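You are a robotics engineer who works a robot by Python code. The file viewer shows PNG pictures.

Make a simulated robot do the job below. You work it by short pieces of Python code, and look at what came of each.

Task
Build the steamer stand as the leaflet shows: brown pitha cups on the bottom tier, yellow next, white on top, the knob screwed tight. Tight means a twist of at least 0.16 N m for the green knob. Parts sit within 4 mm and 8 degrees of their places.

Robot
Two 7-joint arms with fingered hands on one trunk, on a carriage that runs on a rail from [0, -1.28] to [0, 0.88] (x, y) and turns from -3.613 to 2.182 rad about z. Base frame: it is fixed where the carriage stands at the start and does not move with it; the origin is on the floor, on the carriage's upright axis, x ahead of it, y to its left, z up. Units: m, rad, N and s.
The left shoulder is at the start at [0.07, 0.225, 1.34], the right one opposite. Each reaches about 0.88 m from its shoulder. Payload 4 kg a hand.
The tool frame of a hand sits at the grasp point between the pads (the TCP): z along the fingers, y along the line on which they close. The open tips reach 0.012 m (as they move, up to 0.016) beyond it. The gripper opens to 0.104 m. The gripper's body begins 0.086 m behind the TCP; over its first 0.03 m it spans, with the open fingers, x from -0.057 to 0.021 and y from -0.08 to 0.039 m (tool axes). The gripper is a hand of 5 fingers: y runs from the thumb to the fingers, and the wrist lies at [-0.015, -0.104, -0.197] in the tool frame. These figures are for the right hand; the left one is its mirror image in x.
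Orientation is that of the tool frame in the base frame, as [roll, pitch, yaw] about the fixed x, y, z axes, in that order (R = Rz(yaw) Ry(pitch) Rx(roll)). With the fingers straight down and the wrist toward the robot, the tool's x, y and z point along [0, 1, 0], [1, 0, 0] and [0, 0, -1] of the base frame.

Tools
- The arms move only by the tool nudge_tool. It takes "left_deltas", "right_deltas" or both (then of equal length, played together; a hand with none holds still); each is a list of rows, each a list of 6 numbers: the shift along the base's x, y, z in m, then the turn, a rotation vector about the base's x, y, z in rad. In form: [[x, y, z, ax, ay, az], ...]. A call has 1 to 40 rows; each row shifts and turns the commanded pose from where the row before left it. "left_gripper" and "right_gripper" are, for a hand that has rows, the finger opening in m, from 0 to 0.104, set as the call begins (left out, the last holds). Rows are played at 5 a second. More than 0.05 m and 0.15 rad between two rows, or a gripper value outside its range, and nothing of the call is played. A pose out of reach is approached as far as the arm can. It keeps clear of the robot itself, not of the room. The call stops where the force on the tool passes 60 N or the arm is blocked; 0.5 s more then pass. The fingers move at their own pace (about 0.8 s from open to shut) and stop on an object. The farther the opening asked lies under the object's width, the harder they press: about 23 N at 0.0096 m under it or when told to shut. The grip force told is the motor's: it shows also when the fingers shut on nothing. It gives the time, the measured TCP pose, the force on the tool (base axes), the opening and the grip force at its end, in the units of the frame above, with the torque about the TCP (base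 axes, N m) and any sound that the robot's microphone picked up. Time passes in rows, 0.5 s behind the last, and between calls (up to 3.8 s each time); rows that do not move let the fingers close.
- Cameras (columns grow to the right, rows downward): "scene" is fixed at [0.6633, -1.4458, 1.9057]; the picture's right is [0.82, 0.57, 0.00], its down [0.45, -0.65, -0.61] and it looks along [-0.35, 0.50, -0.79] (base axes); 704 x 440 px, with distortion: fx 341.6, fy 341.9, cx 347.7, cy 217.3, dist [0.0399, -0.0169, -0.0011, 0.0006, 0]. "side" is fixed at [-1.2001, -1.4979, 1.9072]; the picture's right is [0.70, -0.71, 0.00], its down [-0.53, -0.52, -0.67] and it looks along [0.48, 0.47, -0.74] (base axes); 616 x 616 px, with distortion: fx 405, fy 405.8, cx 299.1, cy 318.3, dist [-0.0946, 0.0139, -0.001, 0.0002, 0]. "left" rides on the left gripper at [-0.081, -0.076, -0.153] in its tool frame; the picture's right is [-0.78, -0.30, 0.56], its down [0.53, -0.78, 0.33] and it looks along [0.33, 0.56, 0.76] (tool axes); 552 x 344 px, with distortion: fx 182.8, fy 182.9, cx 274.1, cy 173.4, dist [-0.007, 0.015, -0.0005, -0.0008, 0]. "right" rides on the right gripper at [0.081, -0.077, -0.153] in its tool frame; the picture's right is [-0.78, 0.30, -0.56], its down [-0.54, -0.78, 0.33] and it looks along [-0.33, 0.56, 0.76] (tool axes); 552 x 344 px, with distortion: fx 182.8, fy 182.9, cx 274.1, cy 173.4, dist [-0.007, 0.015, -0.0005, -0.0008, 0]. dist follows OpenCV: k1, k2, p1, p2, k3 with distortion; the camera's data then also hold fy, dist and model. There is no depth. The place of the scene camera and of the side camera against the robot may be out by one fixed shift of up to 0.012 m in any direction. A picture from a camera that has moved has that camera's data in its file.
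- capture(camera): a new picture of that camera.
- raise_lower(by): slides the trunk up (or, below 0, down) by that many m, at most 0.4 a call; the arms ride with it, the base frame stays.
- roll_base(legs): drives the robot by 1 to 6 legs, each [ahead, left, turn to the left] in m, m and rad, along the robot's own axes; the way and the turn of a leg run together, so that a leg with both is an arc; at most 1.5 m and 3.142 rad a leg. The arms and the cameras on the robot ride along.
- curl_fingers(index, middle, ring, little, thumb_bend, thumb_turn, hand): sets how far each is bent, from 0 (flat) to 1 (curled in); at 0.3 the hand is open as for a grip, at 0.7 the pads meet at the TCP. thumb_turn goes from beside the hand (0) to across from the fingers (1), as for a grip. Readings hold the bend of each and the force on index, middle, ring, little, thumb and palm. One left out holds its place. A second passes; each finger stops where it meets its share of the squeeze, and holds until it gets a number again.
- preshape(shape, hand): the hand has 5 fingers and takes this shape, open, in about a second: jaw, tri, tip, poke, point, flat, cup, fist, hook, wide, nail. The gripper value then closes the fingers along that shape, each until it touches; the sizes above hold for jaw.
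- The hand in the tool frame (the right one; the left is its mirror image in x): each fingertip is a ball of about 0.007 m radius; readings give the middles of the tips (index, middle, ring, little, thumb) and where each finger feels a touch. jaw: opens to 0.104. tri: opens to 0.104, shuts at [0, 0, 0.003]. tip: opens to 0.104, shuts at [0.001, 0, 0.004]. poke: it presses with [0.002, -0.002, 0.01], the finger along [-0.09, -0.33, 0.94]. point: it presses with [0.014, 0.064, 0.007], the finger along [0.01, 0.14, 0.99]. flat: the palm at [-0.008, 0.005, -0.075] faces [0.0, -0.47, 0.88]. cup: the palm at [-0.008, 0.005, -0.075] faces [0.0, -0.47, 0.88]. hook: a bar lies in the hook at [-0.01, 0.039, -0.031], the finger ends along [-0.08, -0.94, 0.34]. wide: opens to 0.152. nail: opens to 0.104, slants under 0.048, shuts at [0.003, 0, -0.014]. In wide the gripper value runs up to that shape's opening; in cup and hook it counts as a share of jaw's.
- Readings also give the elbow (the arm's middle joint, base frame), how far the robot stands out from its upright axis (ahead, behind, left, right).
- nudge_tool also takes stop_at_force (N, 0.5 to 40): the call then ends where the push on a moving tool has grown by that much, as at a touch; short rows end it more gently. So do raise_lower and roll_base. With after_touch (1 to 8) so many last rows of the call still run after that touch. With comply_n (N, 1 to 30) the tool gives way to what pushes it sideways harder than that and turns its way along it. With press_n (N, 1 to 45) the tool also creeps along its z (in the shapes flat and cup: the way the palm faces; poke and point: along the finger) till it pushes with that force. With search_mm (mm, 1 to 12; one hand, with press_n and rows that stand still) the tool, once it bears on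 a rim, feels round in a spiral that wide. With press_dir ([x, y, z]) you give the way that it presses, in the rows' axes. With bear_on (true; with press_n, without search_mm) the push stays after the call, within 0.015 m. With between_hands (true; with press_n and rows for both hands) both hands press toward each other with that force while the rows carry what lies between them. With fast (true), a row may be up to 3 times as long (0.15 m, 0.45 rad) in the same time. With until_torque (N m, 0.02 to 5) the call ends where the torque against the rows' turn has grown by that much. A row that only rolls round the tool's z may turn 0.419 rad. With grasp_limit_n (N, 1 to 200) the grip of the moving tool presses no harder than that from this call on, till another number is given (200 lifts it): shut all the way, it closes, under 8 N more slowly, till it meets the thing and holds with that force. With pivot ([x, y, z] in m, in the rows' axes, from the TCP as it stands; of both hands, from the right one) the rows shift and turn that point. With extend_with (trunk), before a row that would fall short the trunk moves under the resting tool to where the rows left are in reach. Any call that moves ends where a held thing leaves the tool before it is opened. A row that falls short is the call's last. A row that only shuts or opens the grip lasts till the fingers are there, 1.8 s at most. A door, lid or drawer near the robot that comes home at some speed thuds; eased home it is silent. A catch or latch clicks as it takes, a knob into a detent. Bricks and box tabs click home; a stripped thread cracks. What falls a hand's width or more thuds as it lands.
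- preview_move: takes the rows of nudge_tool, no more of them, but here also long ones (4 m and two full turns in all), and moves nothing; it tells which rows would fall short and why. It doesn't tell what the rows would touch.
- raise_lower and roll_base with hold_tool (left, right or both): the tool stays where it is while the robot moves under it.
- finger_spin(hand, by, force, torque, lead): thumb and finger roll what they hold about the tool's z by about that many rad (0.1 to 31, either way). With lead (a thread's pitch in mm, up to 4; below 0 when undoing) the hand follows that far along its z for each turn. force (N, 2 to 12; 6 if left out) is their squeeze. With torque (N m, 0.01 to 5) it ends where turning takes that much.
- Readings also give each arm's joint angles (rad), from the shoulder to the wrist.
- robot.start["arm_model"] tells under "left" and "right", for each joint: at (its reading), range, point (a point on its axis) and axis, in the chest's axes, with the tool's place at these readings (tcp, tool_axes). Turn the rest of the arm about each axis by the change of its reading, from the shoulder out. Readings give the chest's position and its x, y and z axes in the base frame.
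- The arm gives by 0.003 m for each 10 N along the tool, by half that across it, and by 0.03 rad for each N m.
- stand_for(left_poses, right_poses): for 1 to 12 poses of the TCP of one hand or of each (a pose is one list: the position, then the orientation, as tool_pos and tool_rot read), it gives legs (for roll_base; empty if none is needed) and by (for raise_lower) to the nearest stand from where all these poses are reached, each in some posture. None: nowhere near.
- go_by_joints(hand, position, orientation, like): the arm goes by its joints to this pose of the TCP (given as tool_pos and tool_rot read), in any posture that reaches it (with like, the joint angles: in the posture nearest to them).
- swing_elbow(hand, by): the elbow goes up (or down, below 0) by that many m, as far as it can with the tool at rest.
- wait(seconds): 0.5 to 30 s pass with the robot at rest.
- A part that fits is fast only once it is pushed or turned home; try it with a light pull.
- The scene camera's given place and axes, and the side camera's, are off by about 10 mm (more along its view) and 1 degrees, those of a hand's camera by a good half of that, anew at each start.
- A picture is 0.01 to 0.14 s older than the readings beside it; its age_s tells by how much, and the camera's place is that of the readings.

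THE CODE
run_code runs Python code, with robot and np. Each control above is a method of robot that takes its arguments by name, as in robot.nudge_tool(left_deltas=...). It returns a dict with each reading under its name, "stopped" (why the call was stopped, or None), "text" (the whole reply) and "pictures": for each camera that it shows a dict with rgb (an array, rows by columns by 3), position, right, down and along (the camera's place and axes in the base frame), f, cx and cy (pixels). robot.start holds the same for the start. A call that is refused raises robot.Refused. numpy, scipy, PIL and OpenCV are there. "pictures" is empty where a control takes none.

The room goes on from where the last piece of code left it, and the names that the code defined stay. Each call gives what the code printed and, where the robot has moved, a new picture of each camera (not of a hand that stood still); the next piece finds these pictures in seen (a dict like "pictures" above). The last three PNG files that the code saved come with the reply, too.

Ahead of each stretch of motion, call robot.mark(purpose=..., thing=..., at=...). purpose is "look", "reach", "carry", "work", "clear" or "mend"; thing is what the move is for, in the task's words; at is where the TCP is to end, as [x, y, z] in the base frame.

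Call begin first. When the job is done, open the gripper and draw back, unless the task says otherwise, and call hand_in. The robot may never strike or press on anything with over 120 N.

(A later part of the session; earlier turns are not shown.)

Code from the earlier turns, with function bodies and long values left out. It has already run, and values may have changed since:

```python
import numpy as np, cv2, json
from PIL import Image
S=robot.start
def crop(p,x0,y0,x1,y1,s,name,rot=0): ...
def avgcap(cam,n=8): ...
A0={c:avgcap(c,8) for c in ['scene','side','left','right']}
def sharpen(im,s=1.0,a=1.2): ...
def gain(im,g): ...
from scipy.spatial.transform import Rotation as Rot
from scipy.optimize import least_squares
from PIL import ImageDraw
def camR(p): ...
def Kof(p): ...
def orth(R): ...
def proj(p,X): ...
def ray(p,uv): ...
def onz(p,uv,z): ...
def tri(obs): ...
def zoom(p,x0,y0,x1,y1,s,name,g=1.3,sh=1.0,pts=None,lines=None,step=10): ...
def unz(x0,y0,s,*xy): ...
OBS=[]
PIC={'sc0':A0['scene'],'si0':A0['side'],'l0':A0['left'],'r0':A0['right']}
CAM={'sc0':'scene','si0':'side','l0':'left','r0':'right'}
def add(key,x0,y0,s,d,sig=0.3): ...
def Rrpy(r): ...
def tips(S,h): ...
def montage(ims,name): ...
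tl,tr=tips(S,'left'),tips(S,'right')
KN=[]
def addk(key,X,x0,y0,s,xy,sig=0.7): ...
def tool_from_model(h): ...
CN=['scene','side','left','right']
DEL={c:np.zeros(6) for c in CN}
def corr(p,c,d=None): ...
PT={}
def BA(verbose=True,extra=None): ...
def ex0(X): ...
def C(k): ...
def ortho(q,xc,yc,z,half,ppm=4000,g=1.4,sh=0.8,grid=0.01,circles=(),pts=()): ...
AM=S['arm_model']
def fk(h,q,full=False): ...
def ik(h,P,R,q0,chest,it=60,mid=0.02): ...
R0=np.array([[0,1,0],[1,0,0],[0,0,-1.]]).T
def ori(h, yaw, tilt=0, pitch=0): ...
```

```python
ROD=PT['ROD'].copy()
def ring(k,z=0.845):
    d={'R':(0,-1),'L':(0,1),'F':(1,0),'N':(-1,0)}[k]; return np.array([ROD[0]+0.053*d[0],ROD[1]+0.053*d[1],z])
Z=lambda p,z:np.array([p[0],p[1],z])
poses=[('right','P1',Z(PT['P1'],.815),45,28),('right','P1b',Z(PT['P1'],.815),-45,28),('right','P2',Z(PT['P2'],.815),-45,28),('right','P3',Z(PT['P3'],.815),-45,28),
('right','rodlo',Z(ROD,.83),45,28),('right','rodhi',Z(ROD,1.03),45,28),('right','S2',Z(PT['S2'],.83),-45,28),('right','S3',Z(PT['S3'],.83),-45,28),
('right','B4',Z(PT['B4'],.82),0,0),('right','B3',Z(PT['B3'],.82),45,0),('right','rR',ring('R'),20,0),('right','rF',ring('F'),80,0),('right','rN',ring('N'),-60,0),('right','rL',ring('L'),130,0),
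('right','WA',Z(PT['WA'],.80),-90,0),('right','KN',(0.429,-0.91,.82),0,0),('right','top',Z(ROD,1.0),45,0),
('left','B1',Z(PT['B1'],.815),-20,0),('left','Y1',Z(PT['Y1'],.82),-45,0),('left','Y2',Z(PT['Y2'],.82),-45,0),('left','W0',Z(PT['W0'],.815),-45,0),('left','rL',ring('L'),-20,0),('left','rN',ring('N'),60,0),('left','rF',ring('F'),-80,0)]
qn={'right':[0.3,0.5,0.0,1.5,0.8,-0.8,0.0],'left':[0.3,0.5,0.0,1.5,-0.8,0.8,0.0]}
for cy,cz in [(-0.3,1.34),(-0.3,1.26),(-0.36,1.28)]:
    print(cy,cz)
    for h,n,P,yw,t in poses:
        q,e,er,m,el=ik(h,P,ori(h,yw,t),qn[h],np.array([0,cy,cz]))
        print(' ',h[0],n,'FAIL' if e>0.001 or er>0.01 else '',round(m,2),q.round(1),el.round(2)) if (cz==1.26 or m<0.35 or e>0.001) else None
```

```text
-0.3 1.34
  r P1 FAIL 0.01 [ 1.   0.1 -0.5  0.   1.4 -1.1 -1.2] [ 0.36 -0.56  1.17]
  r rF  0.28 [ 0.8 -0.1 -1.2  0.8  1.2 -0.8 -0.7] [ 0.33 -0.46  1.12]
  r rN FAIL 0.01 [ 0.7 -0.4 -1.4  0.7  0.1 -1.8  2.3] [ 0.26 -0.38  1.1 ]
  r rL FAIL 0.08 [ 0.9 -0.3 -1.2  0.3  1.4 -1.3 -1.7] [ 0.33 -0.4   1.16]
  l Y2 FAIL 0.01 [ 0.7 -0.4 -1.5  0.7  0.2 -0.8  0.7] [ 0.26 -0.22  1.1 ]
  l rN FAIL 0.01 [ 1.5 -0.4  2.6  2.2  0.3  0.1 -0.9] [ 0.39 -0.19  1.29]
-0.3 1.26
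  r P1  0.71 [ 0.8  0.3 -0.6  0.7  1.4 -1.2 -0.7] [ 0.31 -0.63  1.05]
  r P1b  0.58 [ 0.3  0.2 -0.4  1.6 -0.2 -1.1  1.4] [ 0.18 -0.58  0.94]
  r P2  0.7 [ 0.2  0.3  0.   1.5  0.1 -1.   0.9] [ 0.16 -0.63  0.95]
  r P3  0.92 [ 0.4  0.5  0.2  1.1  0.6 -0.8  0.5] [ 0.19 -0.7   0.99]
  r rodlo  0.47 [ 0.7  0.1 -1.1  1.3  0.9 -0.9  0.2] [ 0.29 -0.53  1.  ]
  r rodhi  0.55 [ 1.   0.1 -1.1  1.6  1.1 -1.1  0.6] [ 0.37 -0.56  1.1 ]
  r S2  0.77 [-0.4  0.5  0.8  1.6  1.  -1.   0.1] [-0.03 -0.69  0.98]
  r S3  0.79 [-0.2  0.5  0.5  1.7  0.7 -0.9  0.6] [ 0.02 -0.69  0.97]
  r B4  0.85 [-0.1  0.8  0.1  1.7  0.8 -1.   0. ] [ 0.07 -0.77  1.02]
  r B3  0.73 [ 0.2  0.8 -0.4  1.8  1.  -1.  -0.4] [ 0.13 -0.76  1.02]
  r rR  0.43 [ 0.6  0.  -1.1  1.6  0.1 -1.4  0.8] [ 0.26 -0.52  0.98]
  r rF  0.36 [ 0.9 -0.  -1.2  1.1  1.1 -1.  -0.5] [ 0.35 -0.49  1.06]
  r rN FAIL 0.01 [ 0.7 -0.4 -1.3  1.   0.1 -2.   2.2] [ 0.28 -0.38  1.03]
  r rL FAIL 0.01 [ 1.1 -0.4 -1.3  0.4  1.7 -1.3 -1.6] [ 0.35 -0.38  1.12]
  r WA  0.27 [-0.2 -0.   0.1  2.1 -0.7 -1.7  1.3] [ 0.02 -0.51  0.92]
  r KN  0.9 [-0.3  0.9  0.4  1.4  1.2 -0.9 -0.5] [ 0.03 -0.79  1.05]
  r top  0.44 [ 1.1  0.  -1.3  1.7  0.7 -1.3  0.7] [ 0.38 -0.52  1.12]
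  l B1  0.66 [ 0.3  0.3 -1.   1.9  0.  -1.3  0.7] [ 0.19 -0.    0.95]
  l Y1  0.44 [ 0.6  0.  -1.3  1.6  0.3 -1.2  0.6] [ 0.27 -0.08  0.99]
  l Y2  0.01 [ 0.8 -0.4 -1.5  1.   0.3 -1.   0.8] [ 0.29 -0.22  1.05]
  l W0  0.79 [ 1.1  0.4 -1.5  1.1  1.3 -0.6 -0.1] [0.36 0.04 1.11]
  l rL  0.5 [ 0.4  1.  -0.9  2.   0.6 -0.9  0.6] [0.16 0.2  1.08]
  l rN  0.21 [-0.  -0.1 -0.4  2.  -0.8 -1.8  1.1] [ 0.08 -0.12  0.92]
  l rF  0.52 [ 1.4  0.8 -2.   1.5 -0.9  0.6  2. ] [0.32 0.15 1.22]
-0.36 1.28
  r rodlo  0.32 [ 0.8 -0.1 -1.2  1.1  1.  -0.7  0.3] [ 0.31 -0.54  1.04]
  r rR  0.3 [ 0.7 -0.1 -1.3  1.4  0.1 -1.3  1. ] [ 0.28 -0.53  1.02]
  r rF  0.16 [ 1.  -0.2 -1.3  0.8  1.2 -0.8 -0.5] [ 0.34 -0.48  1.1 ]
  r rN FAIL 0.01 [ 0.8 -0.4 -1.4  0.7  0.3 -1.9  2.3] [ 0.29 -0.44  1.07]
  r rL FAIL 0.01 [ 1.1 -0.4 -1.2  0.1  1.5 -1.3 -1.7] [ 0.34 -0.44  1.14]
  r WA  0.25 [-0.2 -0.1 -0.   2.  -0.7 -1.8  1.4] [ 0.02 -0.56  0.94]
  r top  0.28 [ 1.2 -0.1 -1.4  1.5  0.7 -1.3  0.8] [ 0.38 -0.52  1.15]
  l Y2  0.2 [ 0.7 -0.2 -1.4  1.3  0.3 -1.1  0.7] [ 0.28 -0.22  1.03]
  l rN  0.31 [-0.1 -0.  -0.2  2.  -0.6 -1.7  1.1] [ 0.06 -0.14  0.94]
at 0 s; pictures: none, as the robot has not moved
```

```python
LAST=dict(S)
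def upd(r,show=True):
    for k,v in r.items():
        if k!='pictures': LAST[k]=v
    if show:
        print('t',r.get('clock'),'stopped',r.get('stopped'))
    return r
def snap(key,cam,n=4):
    PIC[key]=avgcap(cam,n); CAM[key]=cam; PIC[key]['state']=dict(LAST); return PIC[key]
robot.mark(purpose='reach',thing='first steamer plate',at=[0.272,-0.72,0.941])
r=upd(robot.roll_base(legs=[[0,-0.31,0]])); print(r['text'])
snap('l1','left');snap('r1','right')
r=upd(robot.raise_lower(by=-0.10)); print(r['text'])
snap('l2','left');snap('r2','right');
```

```text
t 2.7 stopped None
clock: 2.7
left_tool_pos: [0.6139, -0.4289, 1.2141]
left_tool_rot: [3.141, -0.001, 1.573]
left_force: [0.3, 0.9, -0.3]
left_torque: [-0.01, 0.01, -0.03]
left_opening: 0.1036
left_finger_force: 0.1
left_shape: jaw
left_bend: [0.3, 0.3, 0.3, 0.3, 0.3, 0.97]
left_finger forces: [0.0, 0.1, 0.0, 0.1, 0.0, 0.0]
left_fingertips: [[-0.006, 0.0585, 0.0036], [0.0115, 0.0592, 0.0039], [0.0277, 0.0596, 0.0007], [0.0433, 0.0573, -0.0189], [-0.0001, -0.0586, 0.0019]]
left_joint angles: [1.625, -0.035, -1.419, 1.274, -2.183, 1.545, -1.871]
left_elbow: [0.4068, -0.1132, 1.362]
right_tool_pos: [0.2735, -0.7172, 1.041]
right_tool_rot: [3.141, 0.0, 1.572]
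right_force: [0.5, 0.8, 0.0]
right_torque: [-0.06, 0.04, 0.01]
right_opening: 0.1036
right_finger_force: 0.1
right_shape: jaw
right_bend: [0.3, 0.3, 0.3, 0.3, 0.3, 0.97]
right_finger forces: [0.0, 0.0, 0.1, 0.0, 0.0, 0.0]
right_fingertips: [[0.0067, 0.058, 0.0033], [-0.0109, 0.0593, 0.0041], [-0.0284, 0.0594, 0.0003], [-0.0422, 0.0571, -0.0198], [-0.0005, -0.0592, 0.0017]]
right_joint angles: [-0.74, 0.443, 0.899, 2.508, 0.986, -1.377, -0.073]
right_elbow: [-0.1254, -0.6946, 1.1102]
trunk travel left (down, up): [-0.835, 0.105]
robot x, y, heading: [0.002, -0.3084, -0.001]
stands out: [0.689, 0.228, 1.41, 1.191]
chest position: [0.0006, -0.3087, 1.3401]
chest axes: [[1.0, 0.0023, -0.0003], [-0.0023, 1.0, -0.0005], [0.0003, 0.0005, 1.0]]
t 4.5 stopped None
clock: 4.5
left_tool_pos: [0.6136, -0.4295, 1.1156]
left_tool_rot: [3.141, -0.001, 1.573]
left_force: [0.0, -0.5, -0.8]
left_torque: [-0.04, 0.01, -0.04]
left_opening: 0.1036
left_finger_force: 0.0
left_shape: jaw
left_bend: [0.3, 0.3, 0.3, 0.3, 0.3, 0.97]
left_finger forces: [0.1, 0.1, 0.0, 0.1, 0.1, 0.0]
left_fingertips: [[-0.006, 0.0585, 0.0036], [0.0115, 0.0592, 0.0039], [0.0277, 0.0596, 0.0007], [0.0433, 0.0573, -0.0189], [-0.0001, -0.0586, 0.0019]]
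left_joint angles: [1.625, -0.033, -1.424, 1.274, -2.183, 1.541, -1.869]
left_elbow: [0.408, -0.1155, 1.2634]
right_tool_pos: [0.272, -0.7178, 0.9424]
right_tool_rot: [3.141, 0.0, 1.575]
right_force: [0.5, 0.1, -0.6]
right_torque: [-0.01, -0.04, -0.03]
right_opening: 0.1036
right_finger_force: 0.0
right_shape: jaw
right_bend: [0.3, 0.3, 0.3, 0.3, 0.3, 0.97]
right_finger forces: [0.1, 0.0, 0.0, 0.0, 0.0, 0.1]
right_fingertips: [[0.0067, 0.058, 0.0033], [-0.0109, 0.0593, 0.0041], [-0.0284, 0.0594, 0.0003], [-0.0422, 0.0571, -0.0198], [-0.0005, -0.0592, 0.0017]]
right_joint angles: [-0.744, 0.44, 0.895, 2.506, 0.983, -1.372, -0.079]
right_elbow: [-0.1215, -0.6942, 1.0123]
trunk travel left (down, up): [-0.735, 0.205]
robot x, y, heading: [0.002, -0.3085, -0.001]
stands out: [0.689, 0.228, 1.41, 1.191]
chest position: [-0.001, -0.3083, 1.2412]
chest axes: [[1.0, 0.0023, 0.0004], [-0.0023, 1.0, -0.0002], [-0.0004, 0.0002, 1.0]]
at 4 s; pictures: scene, right, left, side
```

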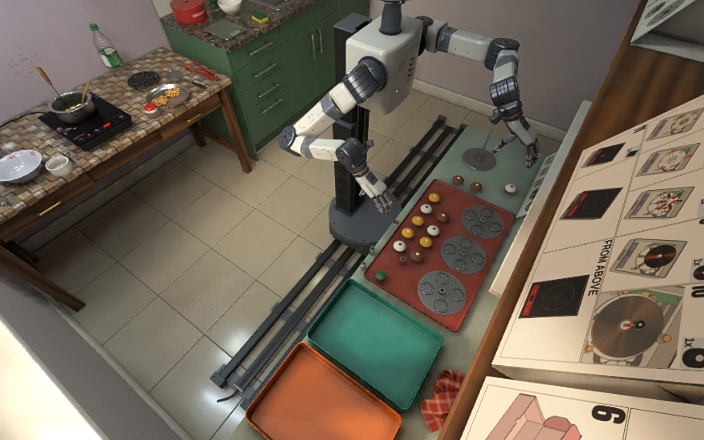

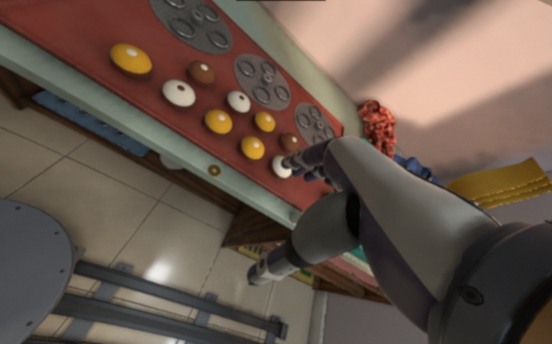

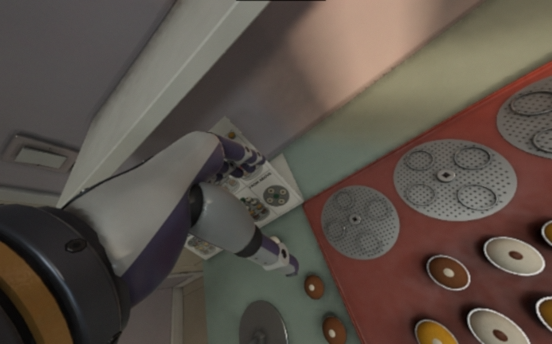

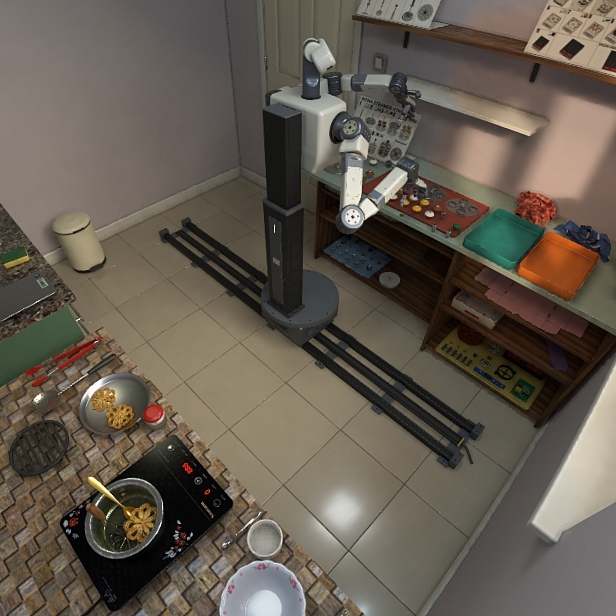

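```python
def showpts(k,box,s,name,g=1.5,names=None):
    q=C(k); names=names or list(PT); X=np.array([PT[n] for n in names])
    return zoom(q,*box,s,name,g=g,pts=proj(q,X),step=20)
showpts('l2',(290,80,552,344),5,'a.png')
showpts('r2',(90,0,350,230),5,'b.png')
for k in ['l0','l1','l2','r0','r1','r2']:
    st=PIC[k].get('state',S); h=CAM[k]
    print(k,((PIC[k]['position']-st[h+'_tool_pos'])@Rrpy(st[h+'_tool_rot'])).round(4), (camR(PIC[k])@Rrpy(st[h+'_tool_rot'])).round(4).tolist())
```

```text
l0 [-0.0807 -0.0757 -0.1525] [[-0.7772, -0.2949, 0.5558], [0.5327, -0.7785, 0.3319], [0.3349, 0.5541, 0.7622]]
l1 [-0.0811 -0.0764 -0.1539] [[-0.7779, -0.2963, 0.5541], [0.5341, -0.7765, 0.3346], [0.3312, 0.5562, 0.7623]]
l2 [-0.0802 -0.0767 -0.1533] [[-0.7768, -0.2959, 0.5558], [0.5344, -0.7768, 0.3333], [0.3332, 0.556, 0.7615]]
r0 [ 0.0817 -0.0776 -0.1541] [[-0.7762, 0.2971, -0.5561], [-0.5357, -0.7759, 0.333], [-0.3325, 0.5564, 0.7614]]
r1 [ 0.0813 -0.0751 -0.1545] [[-0.7762, 0.2966, -0.5564], [-0.5348, -0.777, 0.3319], [-0.3341, 0.5552, 0.7616]]
r2 [ 0.082  -0.075  -0.1527] [[-0.7763, 0.2957, -0.5567], [-0.5344, -0.7771, 0.3324], [-0.3343, 0.5555, 0.7612]]
at 4 s; pictures: a.png, b.png
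```

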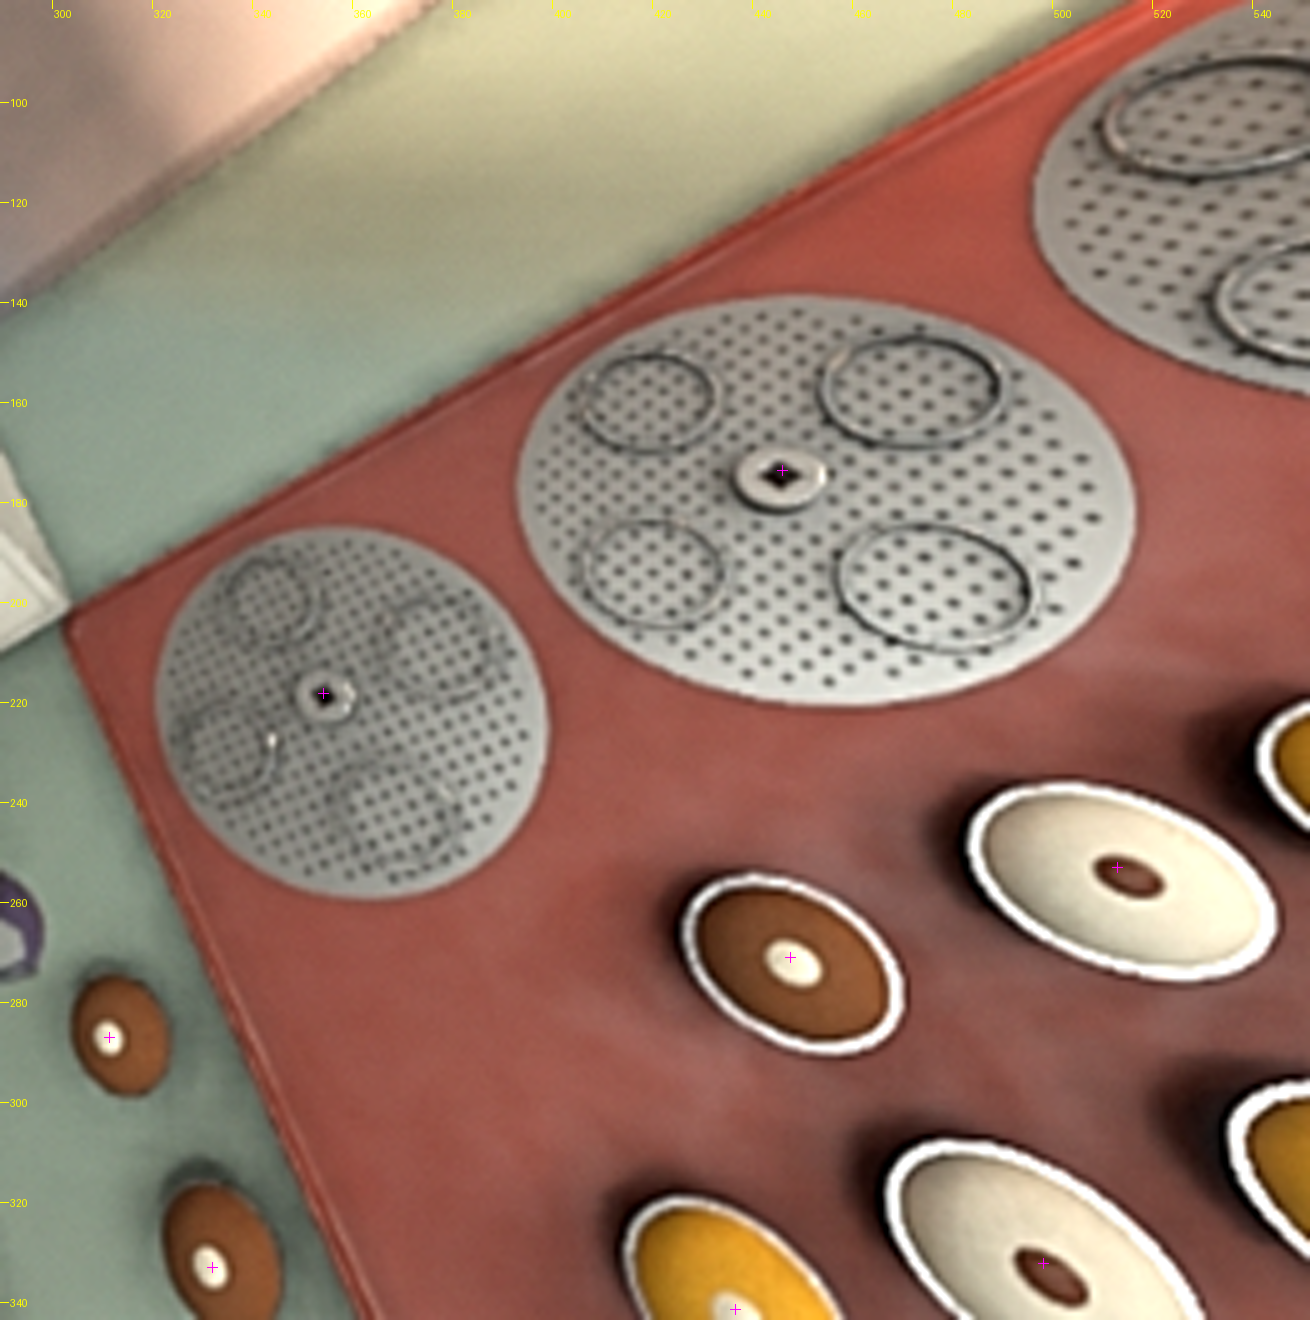

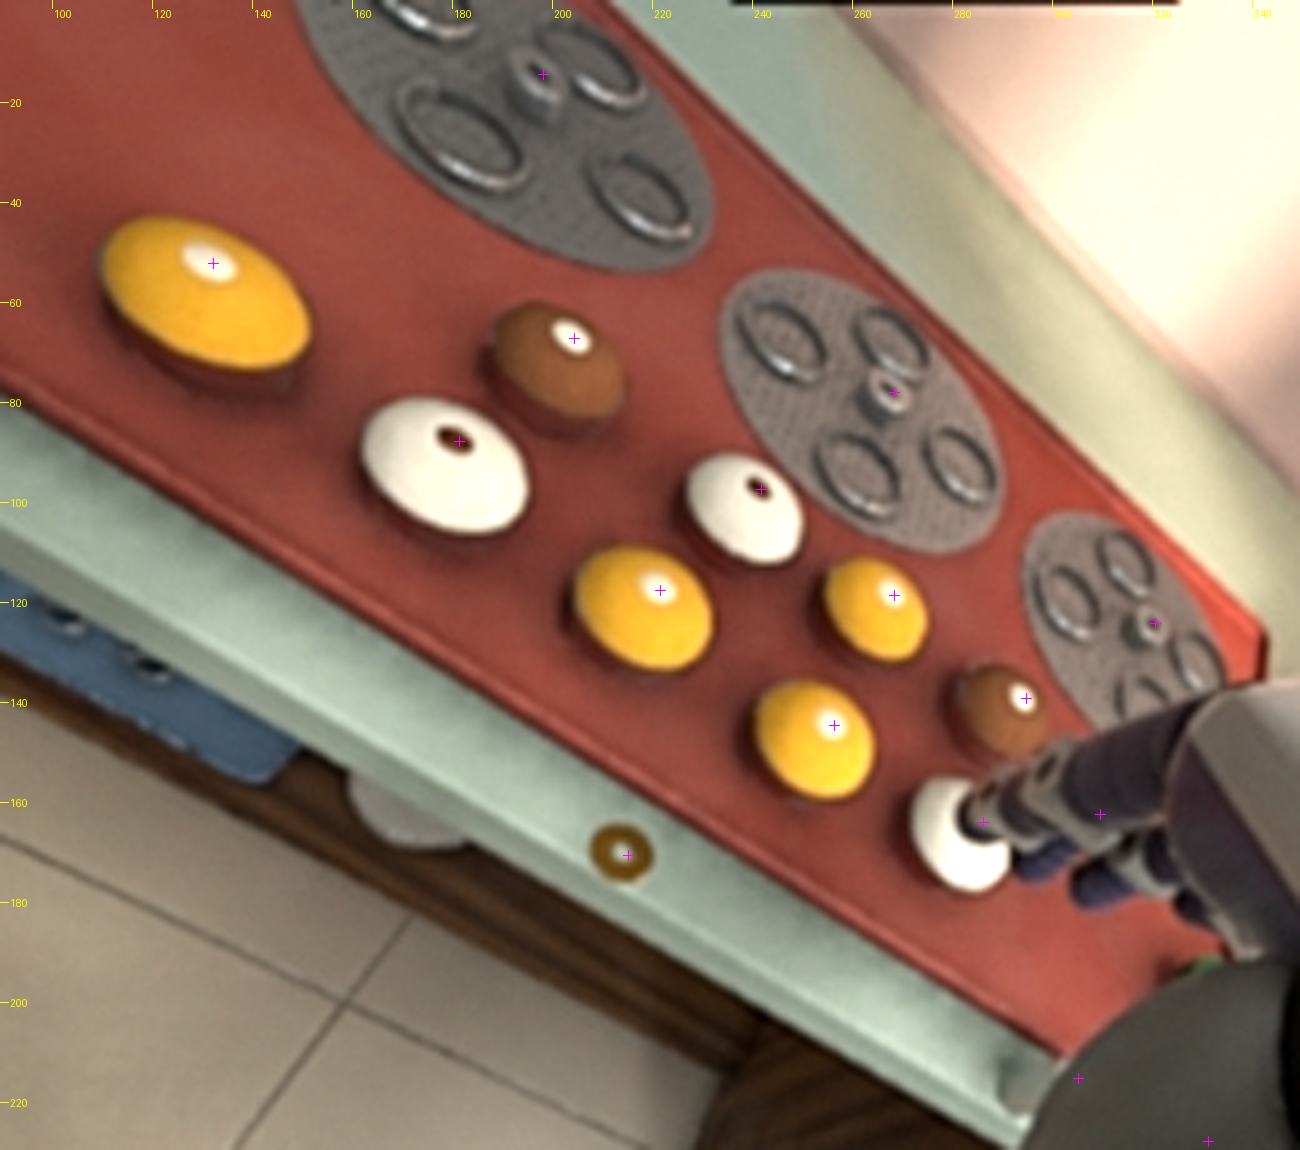

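```python
from scipy import ndimage as ndi
def blob(q,uv,rad,kind):
    src=q.get('f32',q['rgb']).astype(np.float32); s=6
    w=int(np.ceil(rad*2.2+3)); x0=int(round(uv[0]))-w; y0=int(round(uv[1]))-w
    H,W=src.shape[:2]
    if x0<0 or y0<0 or x0+2*w+1>W or y0+2*w+1>H: return None
    p=cv2.resize(src[y0:y0+2*w+1,x0:x0+2*w+1],None,fx=s,fy=s,interpolation=cv2.INTER_CUBIC)
    f=p[...,2] if kind=='bright' else -p[...,1]
    yy,xx=np.mgrid[:f.shape[0],:f.shape[1]]; X=(xx+0.5)/s-0.5+x0; Y=(yy+0.5)/s-0.5+y0
    d=np.hypot(X-uv[0],Y-uv[1]); m=d<max(rad*0.9,2)
    i=np.argmax(np.where(m,f,-1e9)); pk=f.flat[i]; c=np.array([X.flat[i],Y.flat[i]])
    d=np.hypot(X-c[0],Y-c[1]); bg=np.median(f[(d>rad*1.2+0.8)&(d<rad*1.7+1.5)])
    if pk-bg<15: return None
    lab,_=ndi.label(f>(pk+bg)/2); M=lab==lab.flat[i]
    area=M.sum()/s/s
    if area>np.pi*(rad*1.5+0.8)**2: return None
    return np.array([X[M].mean(),Y[M].mean()])
def pxr(q,X,r):
    X=np.array(X); return np.sqrt(np.linalg.norm(proj(q,X+[r,0,0])-proj(q,X))*np.linalg.norm(proj(q,X+[0,r,0])-proj(q,X)))
def auto(k,names,sig=0.35):
    q=C(k); got={}
    for n in names:
        X=PT[n]; uv=proj(q,X)[0]
        kind='bright' if n[0] in 'BY' or n=='WA' else 'dark'
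        b=blob(q,uv,pxr(q,X,0.0055 if kind=='bright' else 0.0045),kind)
        if b is not None:
            OBS[:]=[o for o in OBS if not(o[0]==k and o[1]==n)]
            OBS.append((k,n,b,sig)); got[n]=(b-uv).round(1).tolist()
    print(k,got); return got
cups=['B1','B2','B3','B4','Y1','Y2','Y3','Y4','W0','W1','W2','W3']
auto('l2',['B1','B2','B3','W1','W2','P1','P2'])
auto('r2',['Y1','Y2','Y3','Y4','B3','B4','W1','W2','P1','P2','P3'])
add('r2',90,0,5,dict(WA=(621,852)))
auto('l1',cups+['P1','P2','P3']);auto('r1',cups+['P1','P2','P3'])
def showobs(k,box,s,name,g=1.5): return zoom(PIC[k],*box,s,name,g=g,pts=[o[2] for o in OBS if o[0]==k],step=20)
showobs('l1',(230,80,552,344),4,'a.png');showobs('r1',(90,0,400,260),4,'b.png');
```

```text
l2 {'B2': [-0.1, 0.0], 'B3': [0.7, 1.2], 'W2': [2.0, 1.9], 'P1': [0.0, 0.6], 'P2': [-0.5, 1.0]}
r2 {'Y1': [-0.9, -0.2], 'Y2': [-0.4, -0.3], 'Y3': [-0.7, -0.3], 'Y4': [-0.6, -0.4], 'B3': [-0.5, -0.2], 'B4': [-0.8, -0.1], 'W1': [-1.0, -0.3], 'W2': [-0.7, -0.3], 'P1': [-1.0, -0.4], 'P2': [-1.4, -0.7], 'P3': [-0.5, -0.1]}
l1 {'B1': [0.2, -0.4], 'B2': [0.3, -0.3], 'B3': [1.2, 0.6], 'Y1': [1.4, 1.2], 'Y2': [2.5, 1.2], 'Y4': [2.4, 0.7], 'W0': [0.2, -0.5], 'W1': [1.5, 1.5], 'W2': [1.9, 0.9], 'P1': [0.6, 0.2], 'P2': [0.2, 0.4]}
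r1 {'B1': [0.4, -0.8], 'B3': [-0.1, -0.6], 'B4': [-0.4, -0.4], 'Y1': [-0.2, -0.6], 'Y2': [-0.1, -0.8], 'Y3': [-0.3, -0.7], 'Y4': [-0.2, -0.8], 'W1': [-0.5, -0.8], 'W2': [-0.3, -0.8], 'W3': [-0.5, -1.0], 'P1': [-0.4, -0.8], 'P2': [-0.7, -0.9], 'P3': [-0.1, -0.3]}
at 4 s; pictures: a.png, b.png
```

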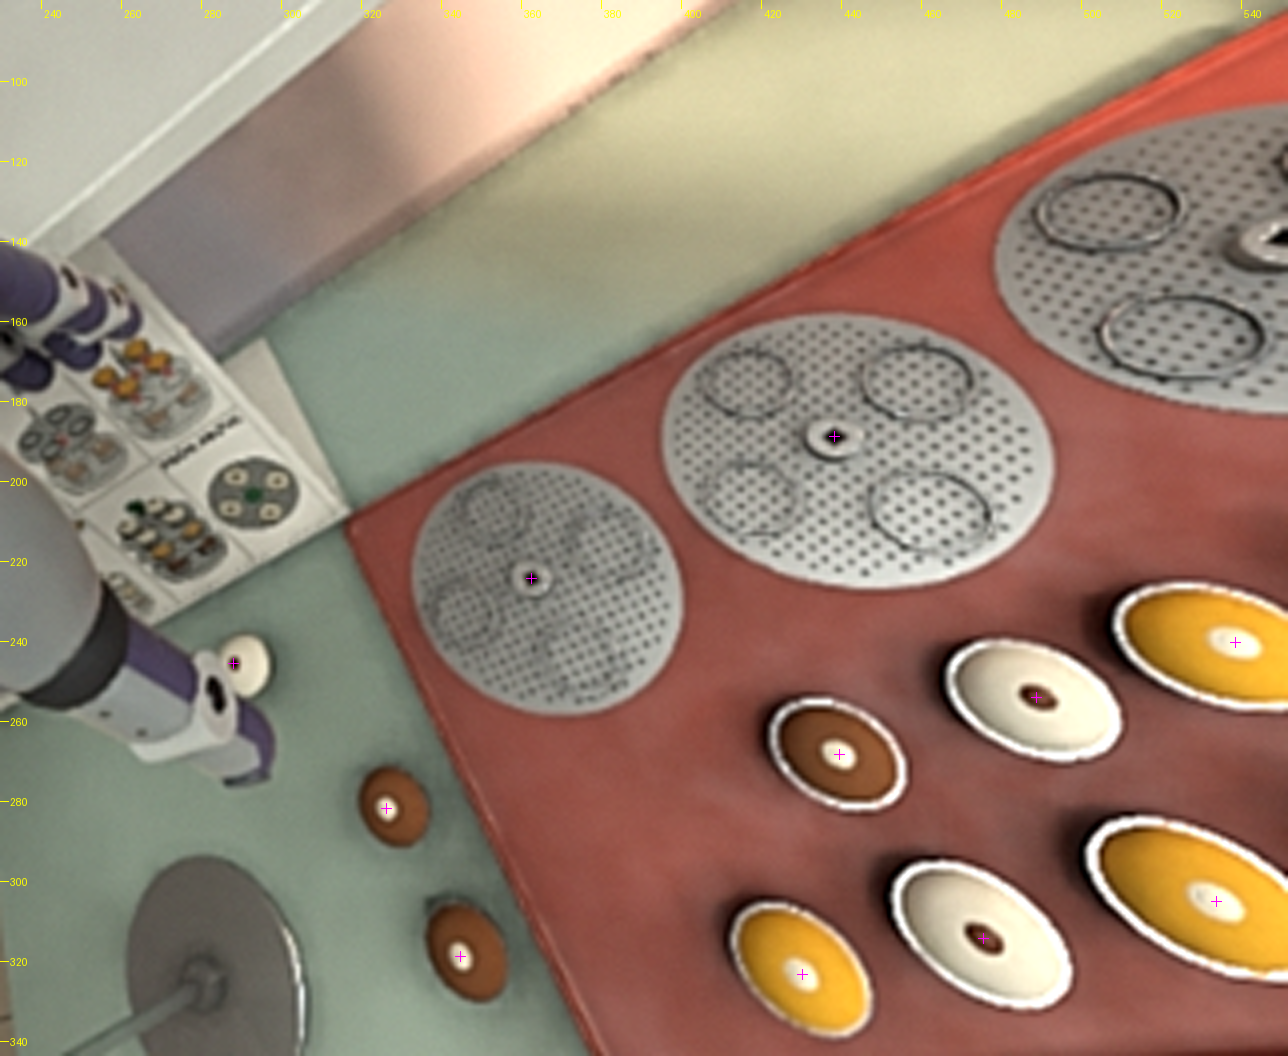

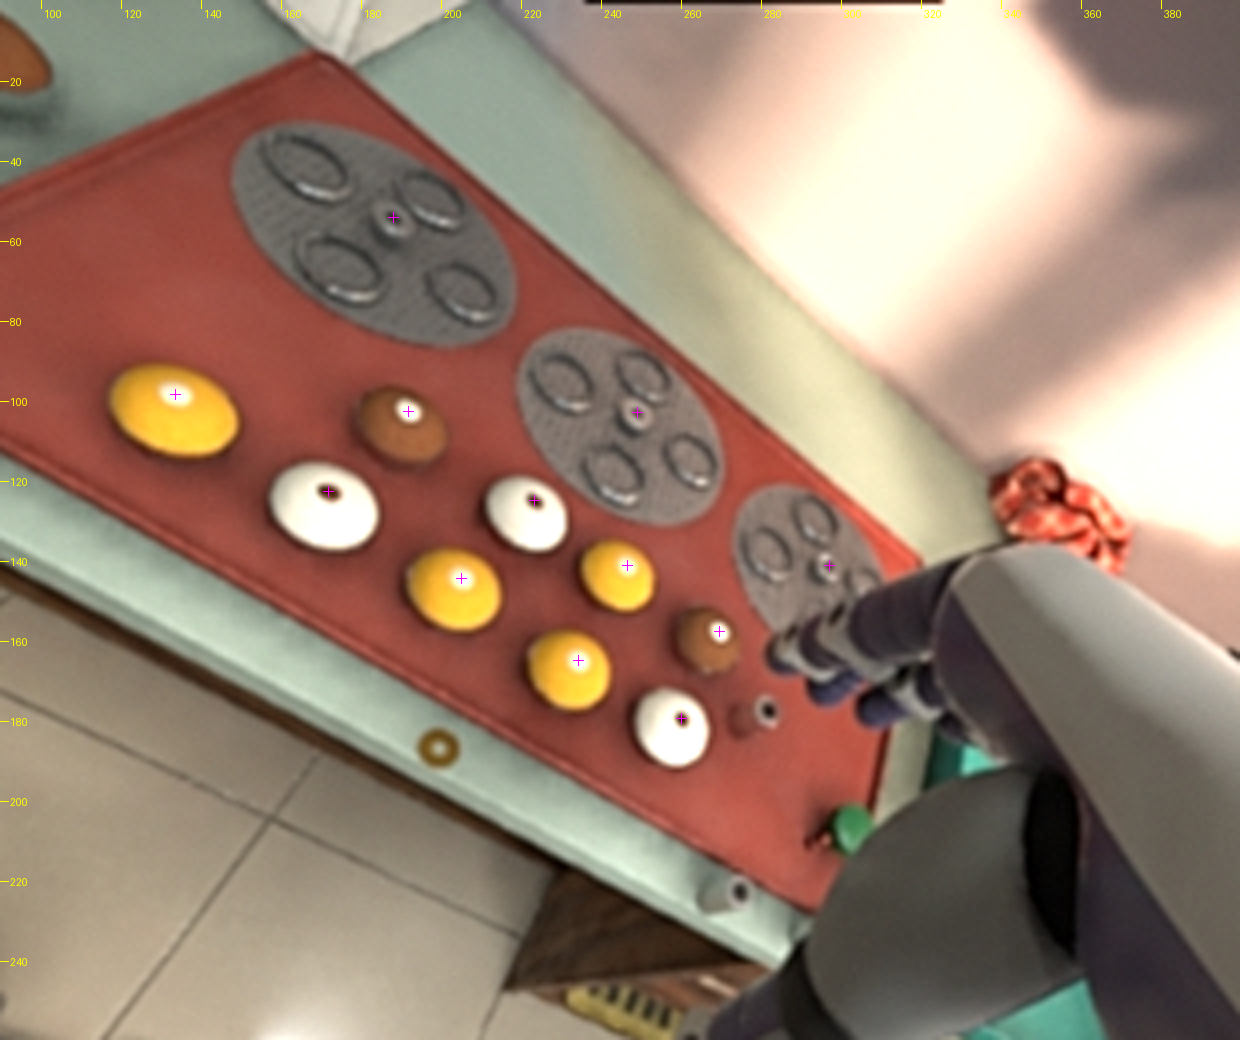

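```python
from scipy.sparse import lil_matrix
add('r1',90,0,4,dict(WA=(438,748),S3=(767,710),S1=(740,891)))
OBS[:]=[o for o in OBS if not(o[0]=='r1' and o[1]=='B1')]
NU={}
def C(k):
    d=DEL[CAM[k]]+NU.get(k,np.zeros(6)); return corr(PIC[k],CAM[k],d)
def BA(verbose=True,extra=None,iters=6):
    cnt={}
    for o in OBS: cnt[o[1]]=cnt.get(o[1],0)+1
    names=sorted(n for n in cnt if cnt[n]>=2)
    for n in names:
        if n not in PT: PT[n]=tri([(C(k),uv) for k,m,uv,s in OBS if m==n])[0]
    keys=sorted(set([o[0] for o in OBS]+[o[0] for o in KN])); hk=[k for k in keys if CAM[k] in('left','right')]
    idx={n:24+3*i for i,n in enumerate(names)}; o0=24+3*len(names); kid={k:o0+6*i for i,k in enumerate(hk)}
    x=np.r_[np.concatenate([DEL[c] for c in CN]),np.concatenate([PT[n] for n in names]),np.concatenate([NU.get(k,np.zeros(6)) for k in hk])]
    N=len(x); pri=np.zeros(N)
    for i,c in enumerate(CN):
        sp,sr=(0.012,0.012) if c in('scene','side') else (0.004,0.007); pri[6*i:6*i+6]=[1/sp]*3+[1/sr]*3
    for k in hk: pri[kid[k]:kid[k]+6]=[1/0.0005]*3+[1/0.001]*3
    for it in range(iters):
        H=np.diag(pri**2); g=pri**2*x; cost=np.sum((pri*x)**2); big=[]; nobs=0
        for k in keys:
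            G=[o for o in OBS if o[0]==k and o[1] in idx]; GK=[o for o in KN if o[0]==k]
            if not G and not GK: continue
            ci=6*CN.index(CAM[k]); d=x[ci:ci+6]+(x[kid[k]:kid[k]+6] if k in kid else 0)
            P=np.array([x[idx[o[1]]:idx[o[1]]+3] for o in G]+[o[1] for o in GK]); U=np.array([o[2] for o in G+GK]); sg=np.array([o[3] for o in G+GK])
            q=corr(PIC[k],CAM[k],d); u=proj(q,P); e=u-U
            Jc=np.stack([(proj(corr(PIC[k],CAM[k],d+1e-6*np.eye(6)[j]),P)-u)/1e-6 for j in range(6)],-1)
            Jp=np.stack([(proj(q,P+1e-6*np.eye(3)[j])-u)/1e-6 for j in range(3)],-1)
            for i,o in enumerate(G+GK):
                z=np.linalg.norm(e[i])/sg[i]; w=1/sg[i]**2/max(1,z/2.0); cost+=min(z*z,4*z); nobs+=2
                if z>3: big.append((k,o[1] if i<len(G) else 'kn',e[i].round(1).tolist()))
                cols=list(range(ci,ci+6)); J=[Jc[i]]
                if k in kid: cols+=list(range(kid[k],kid[k]+6)); J.append(Jc[i])
                if i<len(G): cols+=list(range(idx[o[1]],idx[o[1]]+3)); J.append(Jp[i])
                J=np.hstack(J); H[np.ix_(cols,cols)]+=w*J.T@J; g[cols]+=w*J.T@e[i]
        if extra:
            f=lambda xx:np.array(extra({n:xx[i:i+3] for n,i in idx.items()})); f0=f(x); J=np.zeros((len(f0),N))
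            for j in range(24,o0):
                xx=x.copy(); xx[j]+=1e-6; J[:,j]=(f(xx)-f0)/1e-6
            H+=J.T@J; g+=J.T@f0; cost+=f0@f0
        x=x-np.linalg.solve(H,g)
    sd=np.sqrt(np.diag(np.linalg.inv(H)))
    for i,c in enumerate(CN): DEL[c]=x[6*i:6*i+6].copy()
    for n,i in idx.items(): PT[n]=x[i:i+3].copy()
    for k in hk: NU[k]=x[kid[k]:kid[k]+6].copy()
    if verbose:
        print('cost',round(cost,1),nobs,'big',big)
        for i,c in enumerate(CN):
            if verbose is True or c in('left','right'): print(c,(DEL[c]*1000).round(1),(sd[6*i:6*i+6]*1000).round(1))
        for n,i in idx.items():
            if verbose is True or n in verbose: print(n,PT[n].round(4),(sd[i:i+3]*1000).round(1))
BA(extra=ex0)
montage([zoom(PIC['r1'],255,165,320,235,12,None),zoom(A0['side'],425,205,470,245,14,None)],'a.png')
```

```text
cost 58.2 214 big []
scene [ 0.7 -3.9  5.8  1.   1.6  3. ] [4.5 5.5 3.9 4.  3.6 1.9]
side [-0.2 -6.2  4.7  3.7  2.4  5.3] [7.6 6.4 6.3 3.1 3.6 2.7]
left [ 4.3  2.9  3.6  6.5 -6.1  0.6] [0.9 0.9 1.1 2.9 2.5 1.9]
right [-2.2  0.4  6.6 -2.7  2.1 -5.7] [0.8 0.8 1.  2.5 2.5 1.9]
B1 [ 0.4562 -0.3174  0.8301] [0.9 0.8 1.2]
B2 [ 0.5361 -0.3095  0.8298] [0.9 0.9 1.2]
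B3 [ 0.4921 -0.5457  0.8354] [0.9 0.8 1.1]
B4 [ 0.4929 -0.7623  0.8352] [1.3 1.1 1.1]
P1 [ 0.6272 -0.4608  0.8185] [1.  0.9 1.3]
P2 [ 0.6275 -0.6462  0.8185] [1.1 1.  1.3]
P3 [ 0.6281 -0.8316  0.8187] [1.5 1.3 1.3]
ROD [ 0.4788 -0.1243  0.9818] [0.8 1.  2.1]
S1 [ 0.347  -0.8357  0.8335] [1.2 1.2 1.4]
S2 [ 0.3548 -0.9068  0.8335] [1.6 1.5 1.4]
S3 [ 0.4608 -0.8122  0.8379] [1.3 1.2 1.5]
W0 [ 0.6588 -0.2378  0.83  ] [1.1 1.  1.3]
W1 [ 0.4201 -0.5457  0.8358] [0.9 0.8 1.1]
W2 [ 0.4916 -0.6252  0.8355] [0.9 0.8 1.1]
W3 [ 0.421  -0.7619  0.8353] [1.2 1.1 1.1]
WA [ 0.3474 -0.6563  0.7977] [1.1 0.9 1.6]
Y1 [ 0.4197 -0.4739  0.8355] [0.8 0.8 1. ]
Y2 [ 0.42   -0.6184  0.8355] [0.9 0.8 1.1]
Y3 [ 0.4164 -0.6925  0.8354] [1.1 0.9 1.1]
Y4 [ 0.4925 -0.6901  0.8354] [1.  0.9 1.1]
at 4 s; pictures: a.png
```

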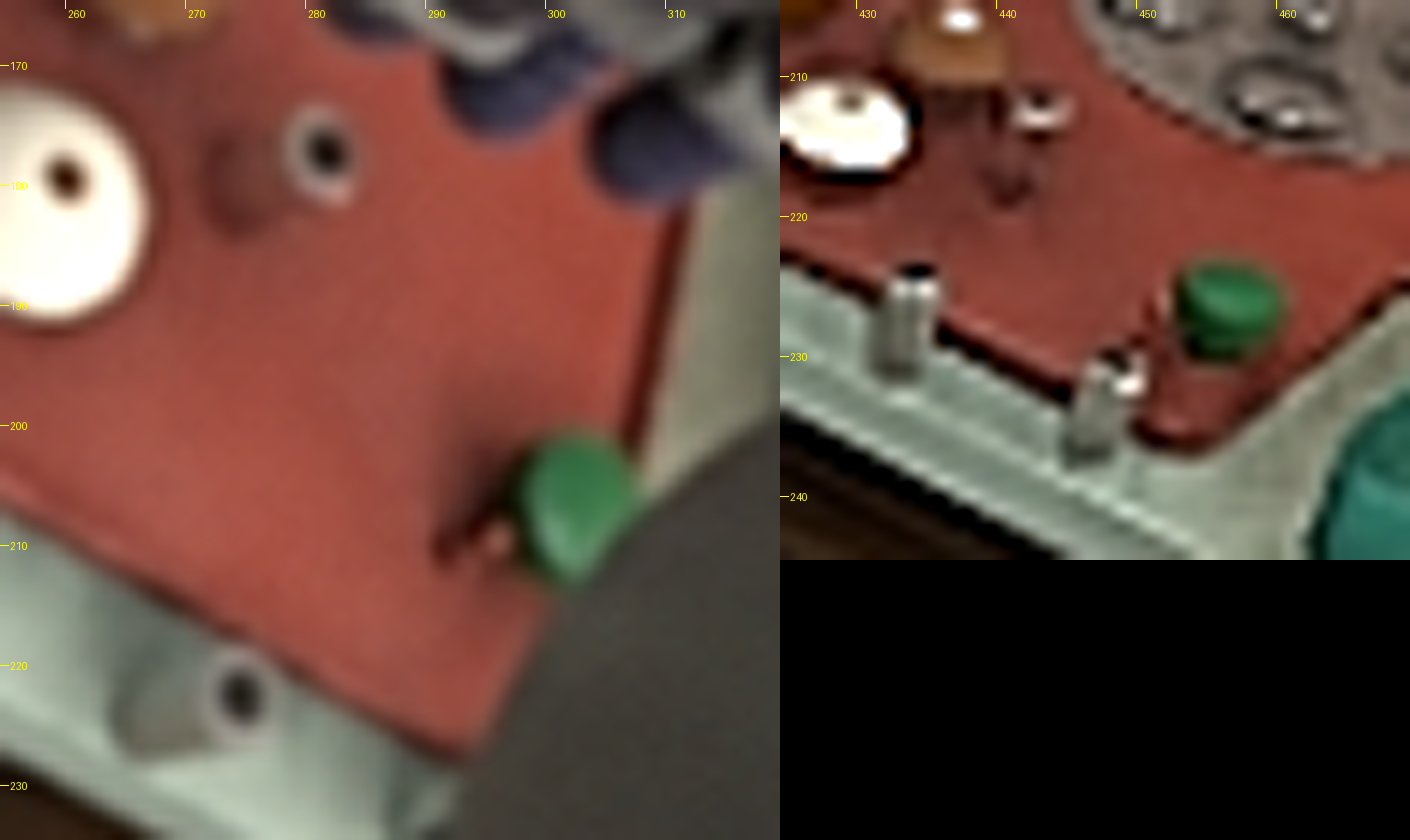

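```python
robot.mark(purpose='reach',thing='first steamer plate',at=[0.627,-0.461,0.817])
r=upd(robot.preshape(shape='tip',hand='right'))
for k in ['right_opening','right_bend','right_fingertips','right_tool_pos']: print(k,r[k])
snap('sc1','scene',6);snap('si1','side',6);snap('r3','right')
tr=tips(LAST,'right')
montage([zoom(C('sc1'),335,130,415,225,9,None,pts=proj(C('sc1'),tr)),zoom(C('si1'),385,150,445,220,12,None,pts=proj(C('si1'),tr))],'a.png')
zoom(C('r3'),220,110,420,310,5,'b.png',g=2,pts=proj(C('r3'),tr),step=20);
```

```text
t 5.4 stopped None
right_opening 0.1031
right_bend [0.31, 0.92, 0.93, 0.92, 0.3, 0.97]
right_fingertips [[0.0011, 0.0579, 0.0023], [-0.0086, -0.0033, -0.0453], [-0.0242, -0.0072, -0.0524], [-0.0371, -0.0104, -0.0559], [-0.0005, -0.0592, 0.0017]]
right_tool_pos [0.274, -0.718, 0.9412]
at 5 s; pictures: scene, side, a.png, b.png
```

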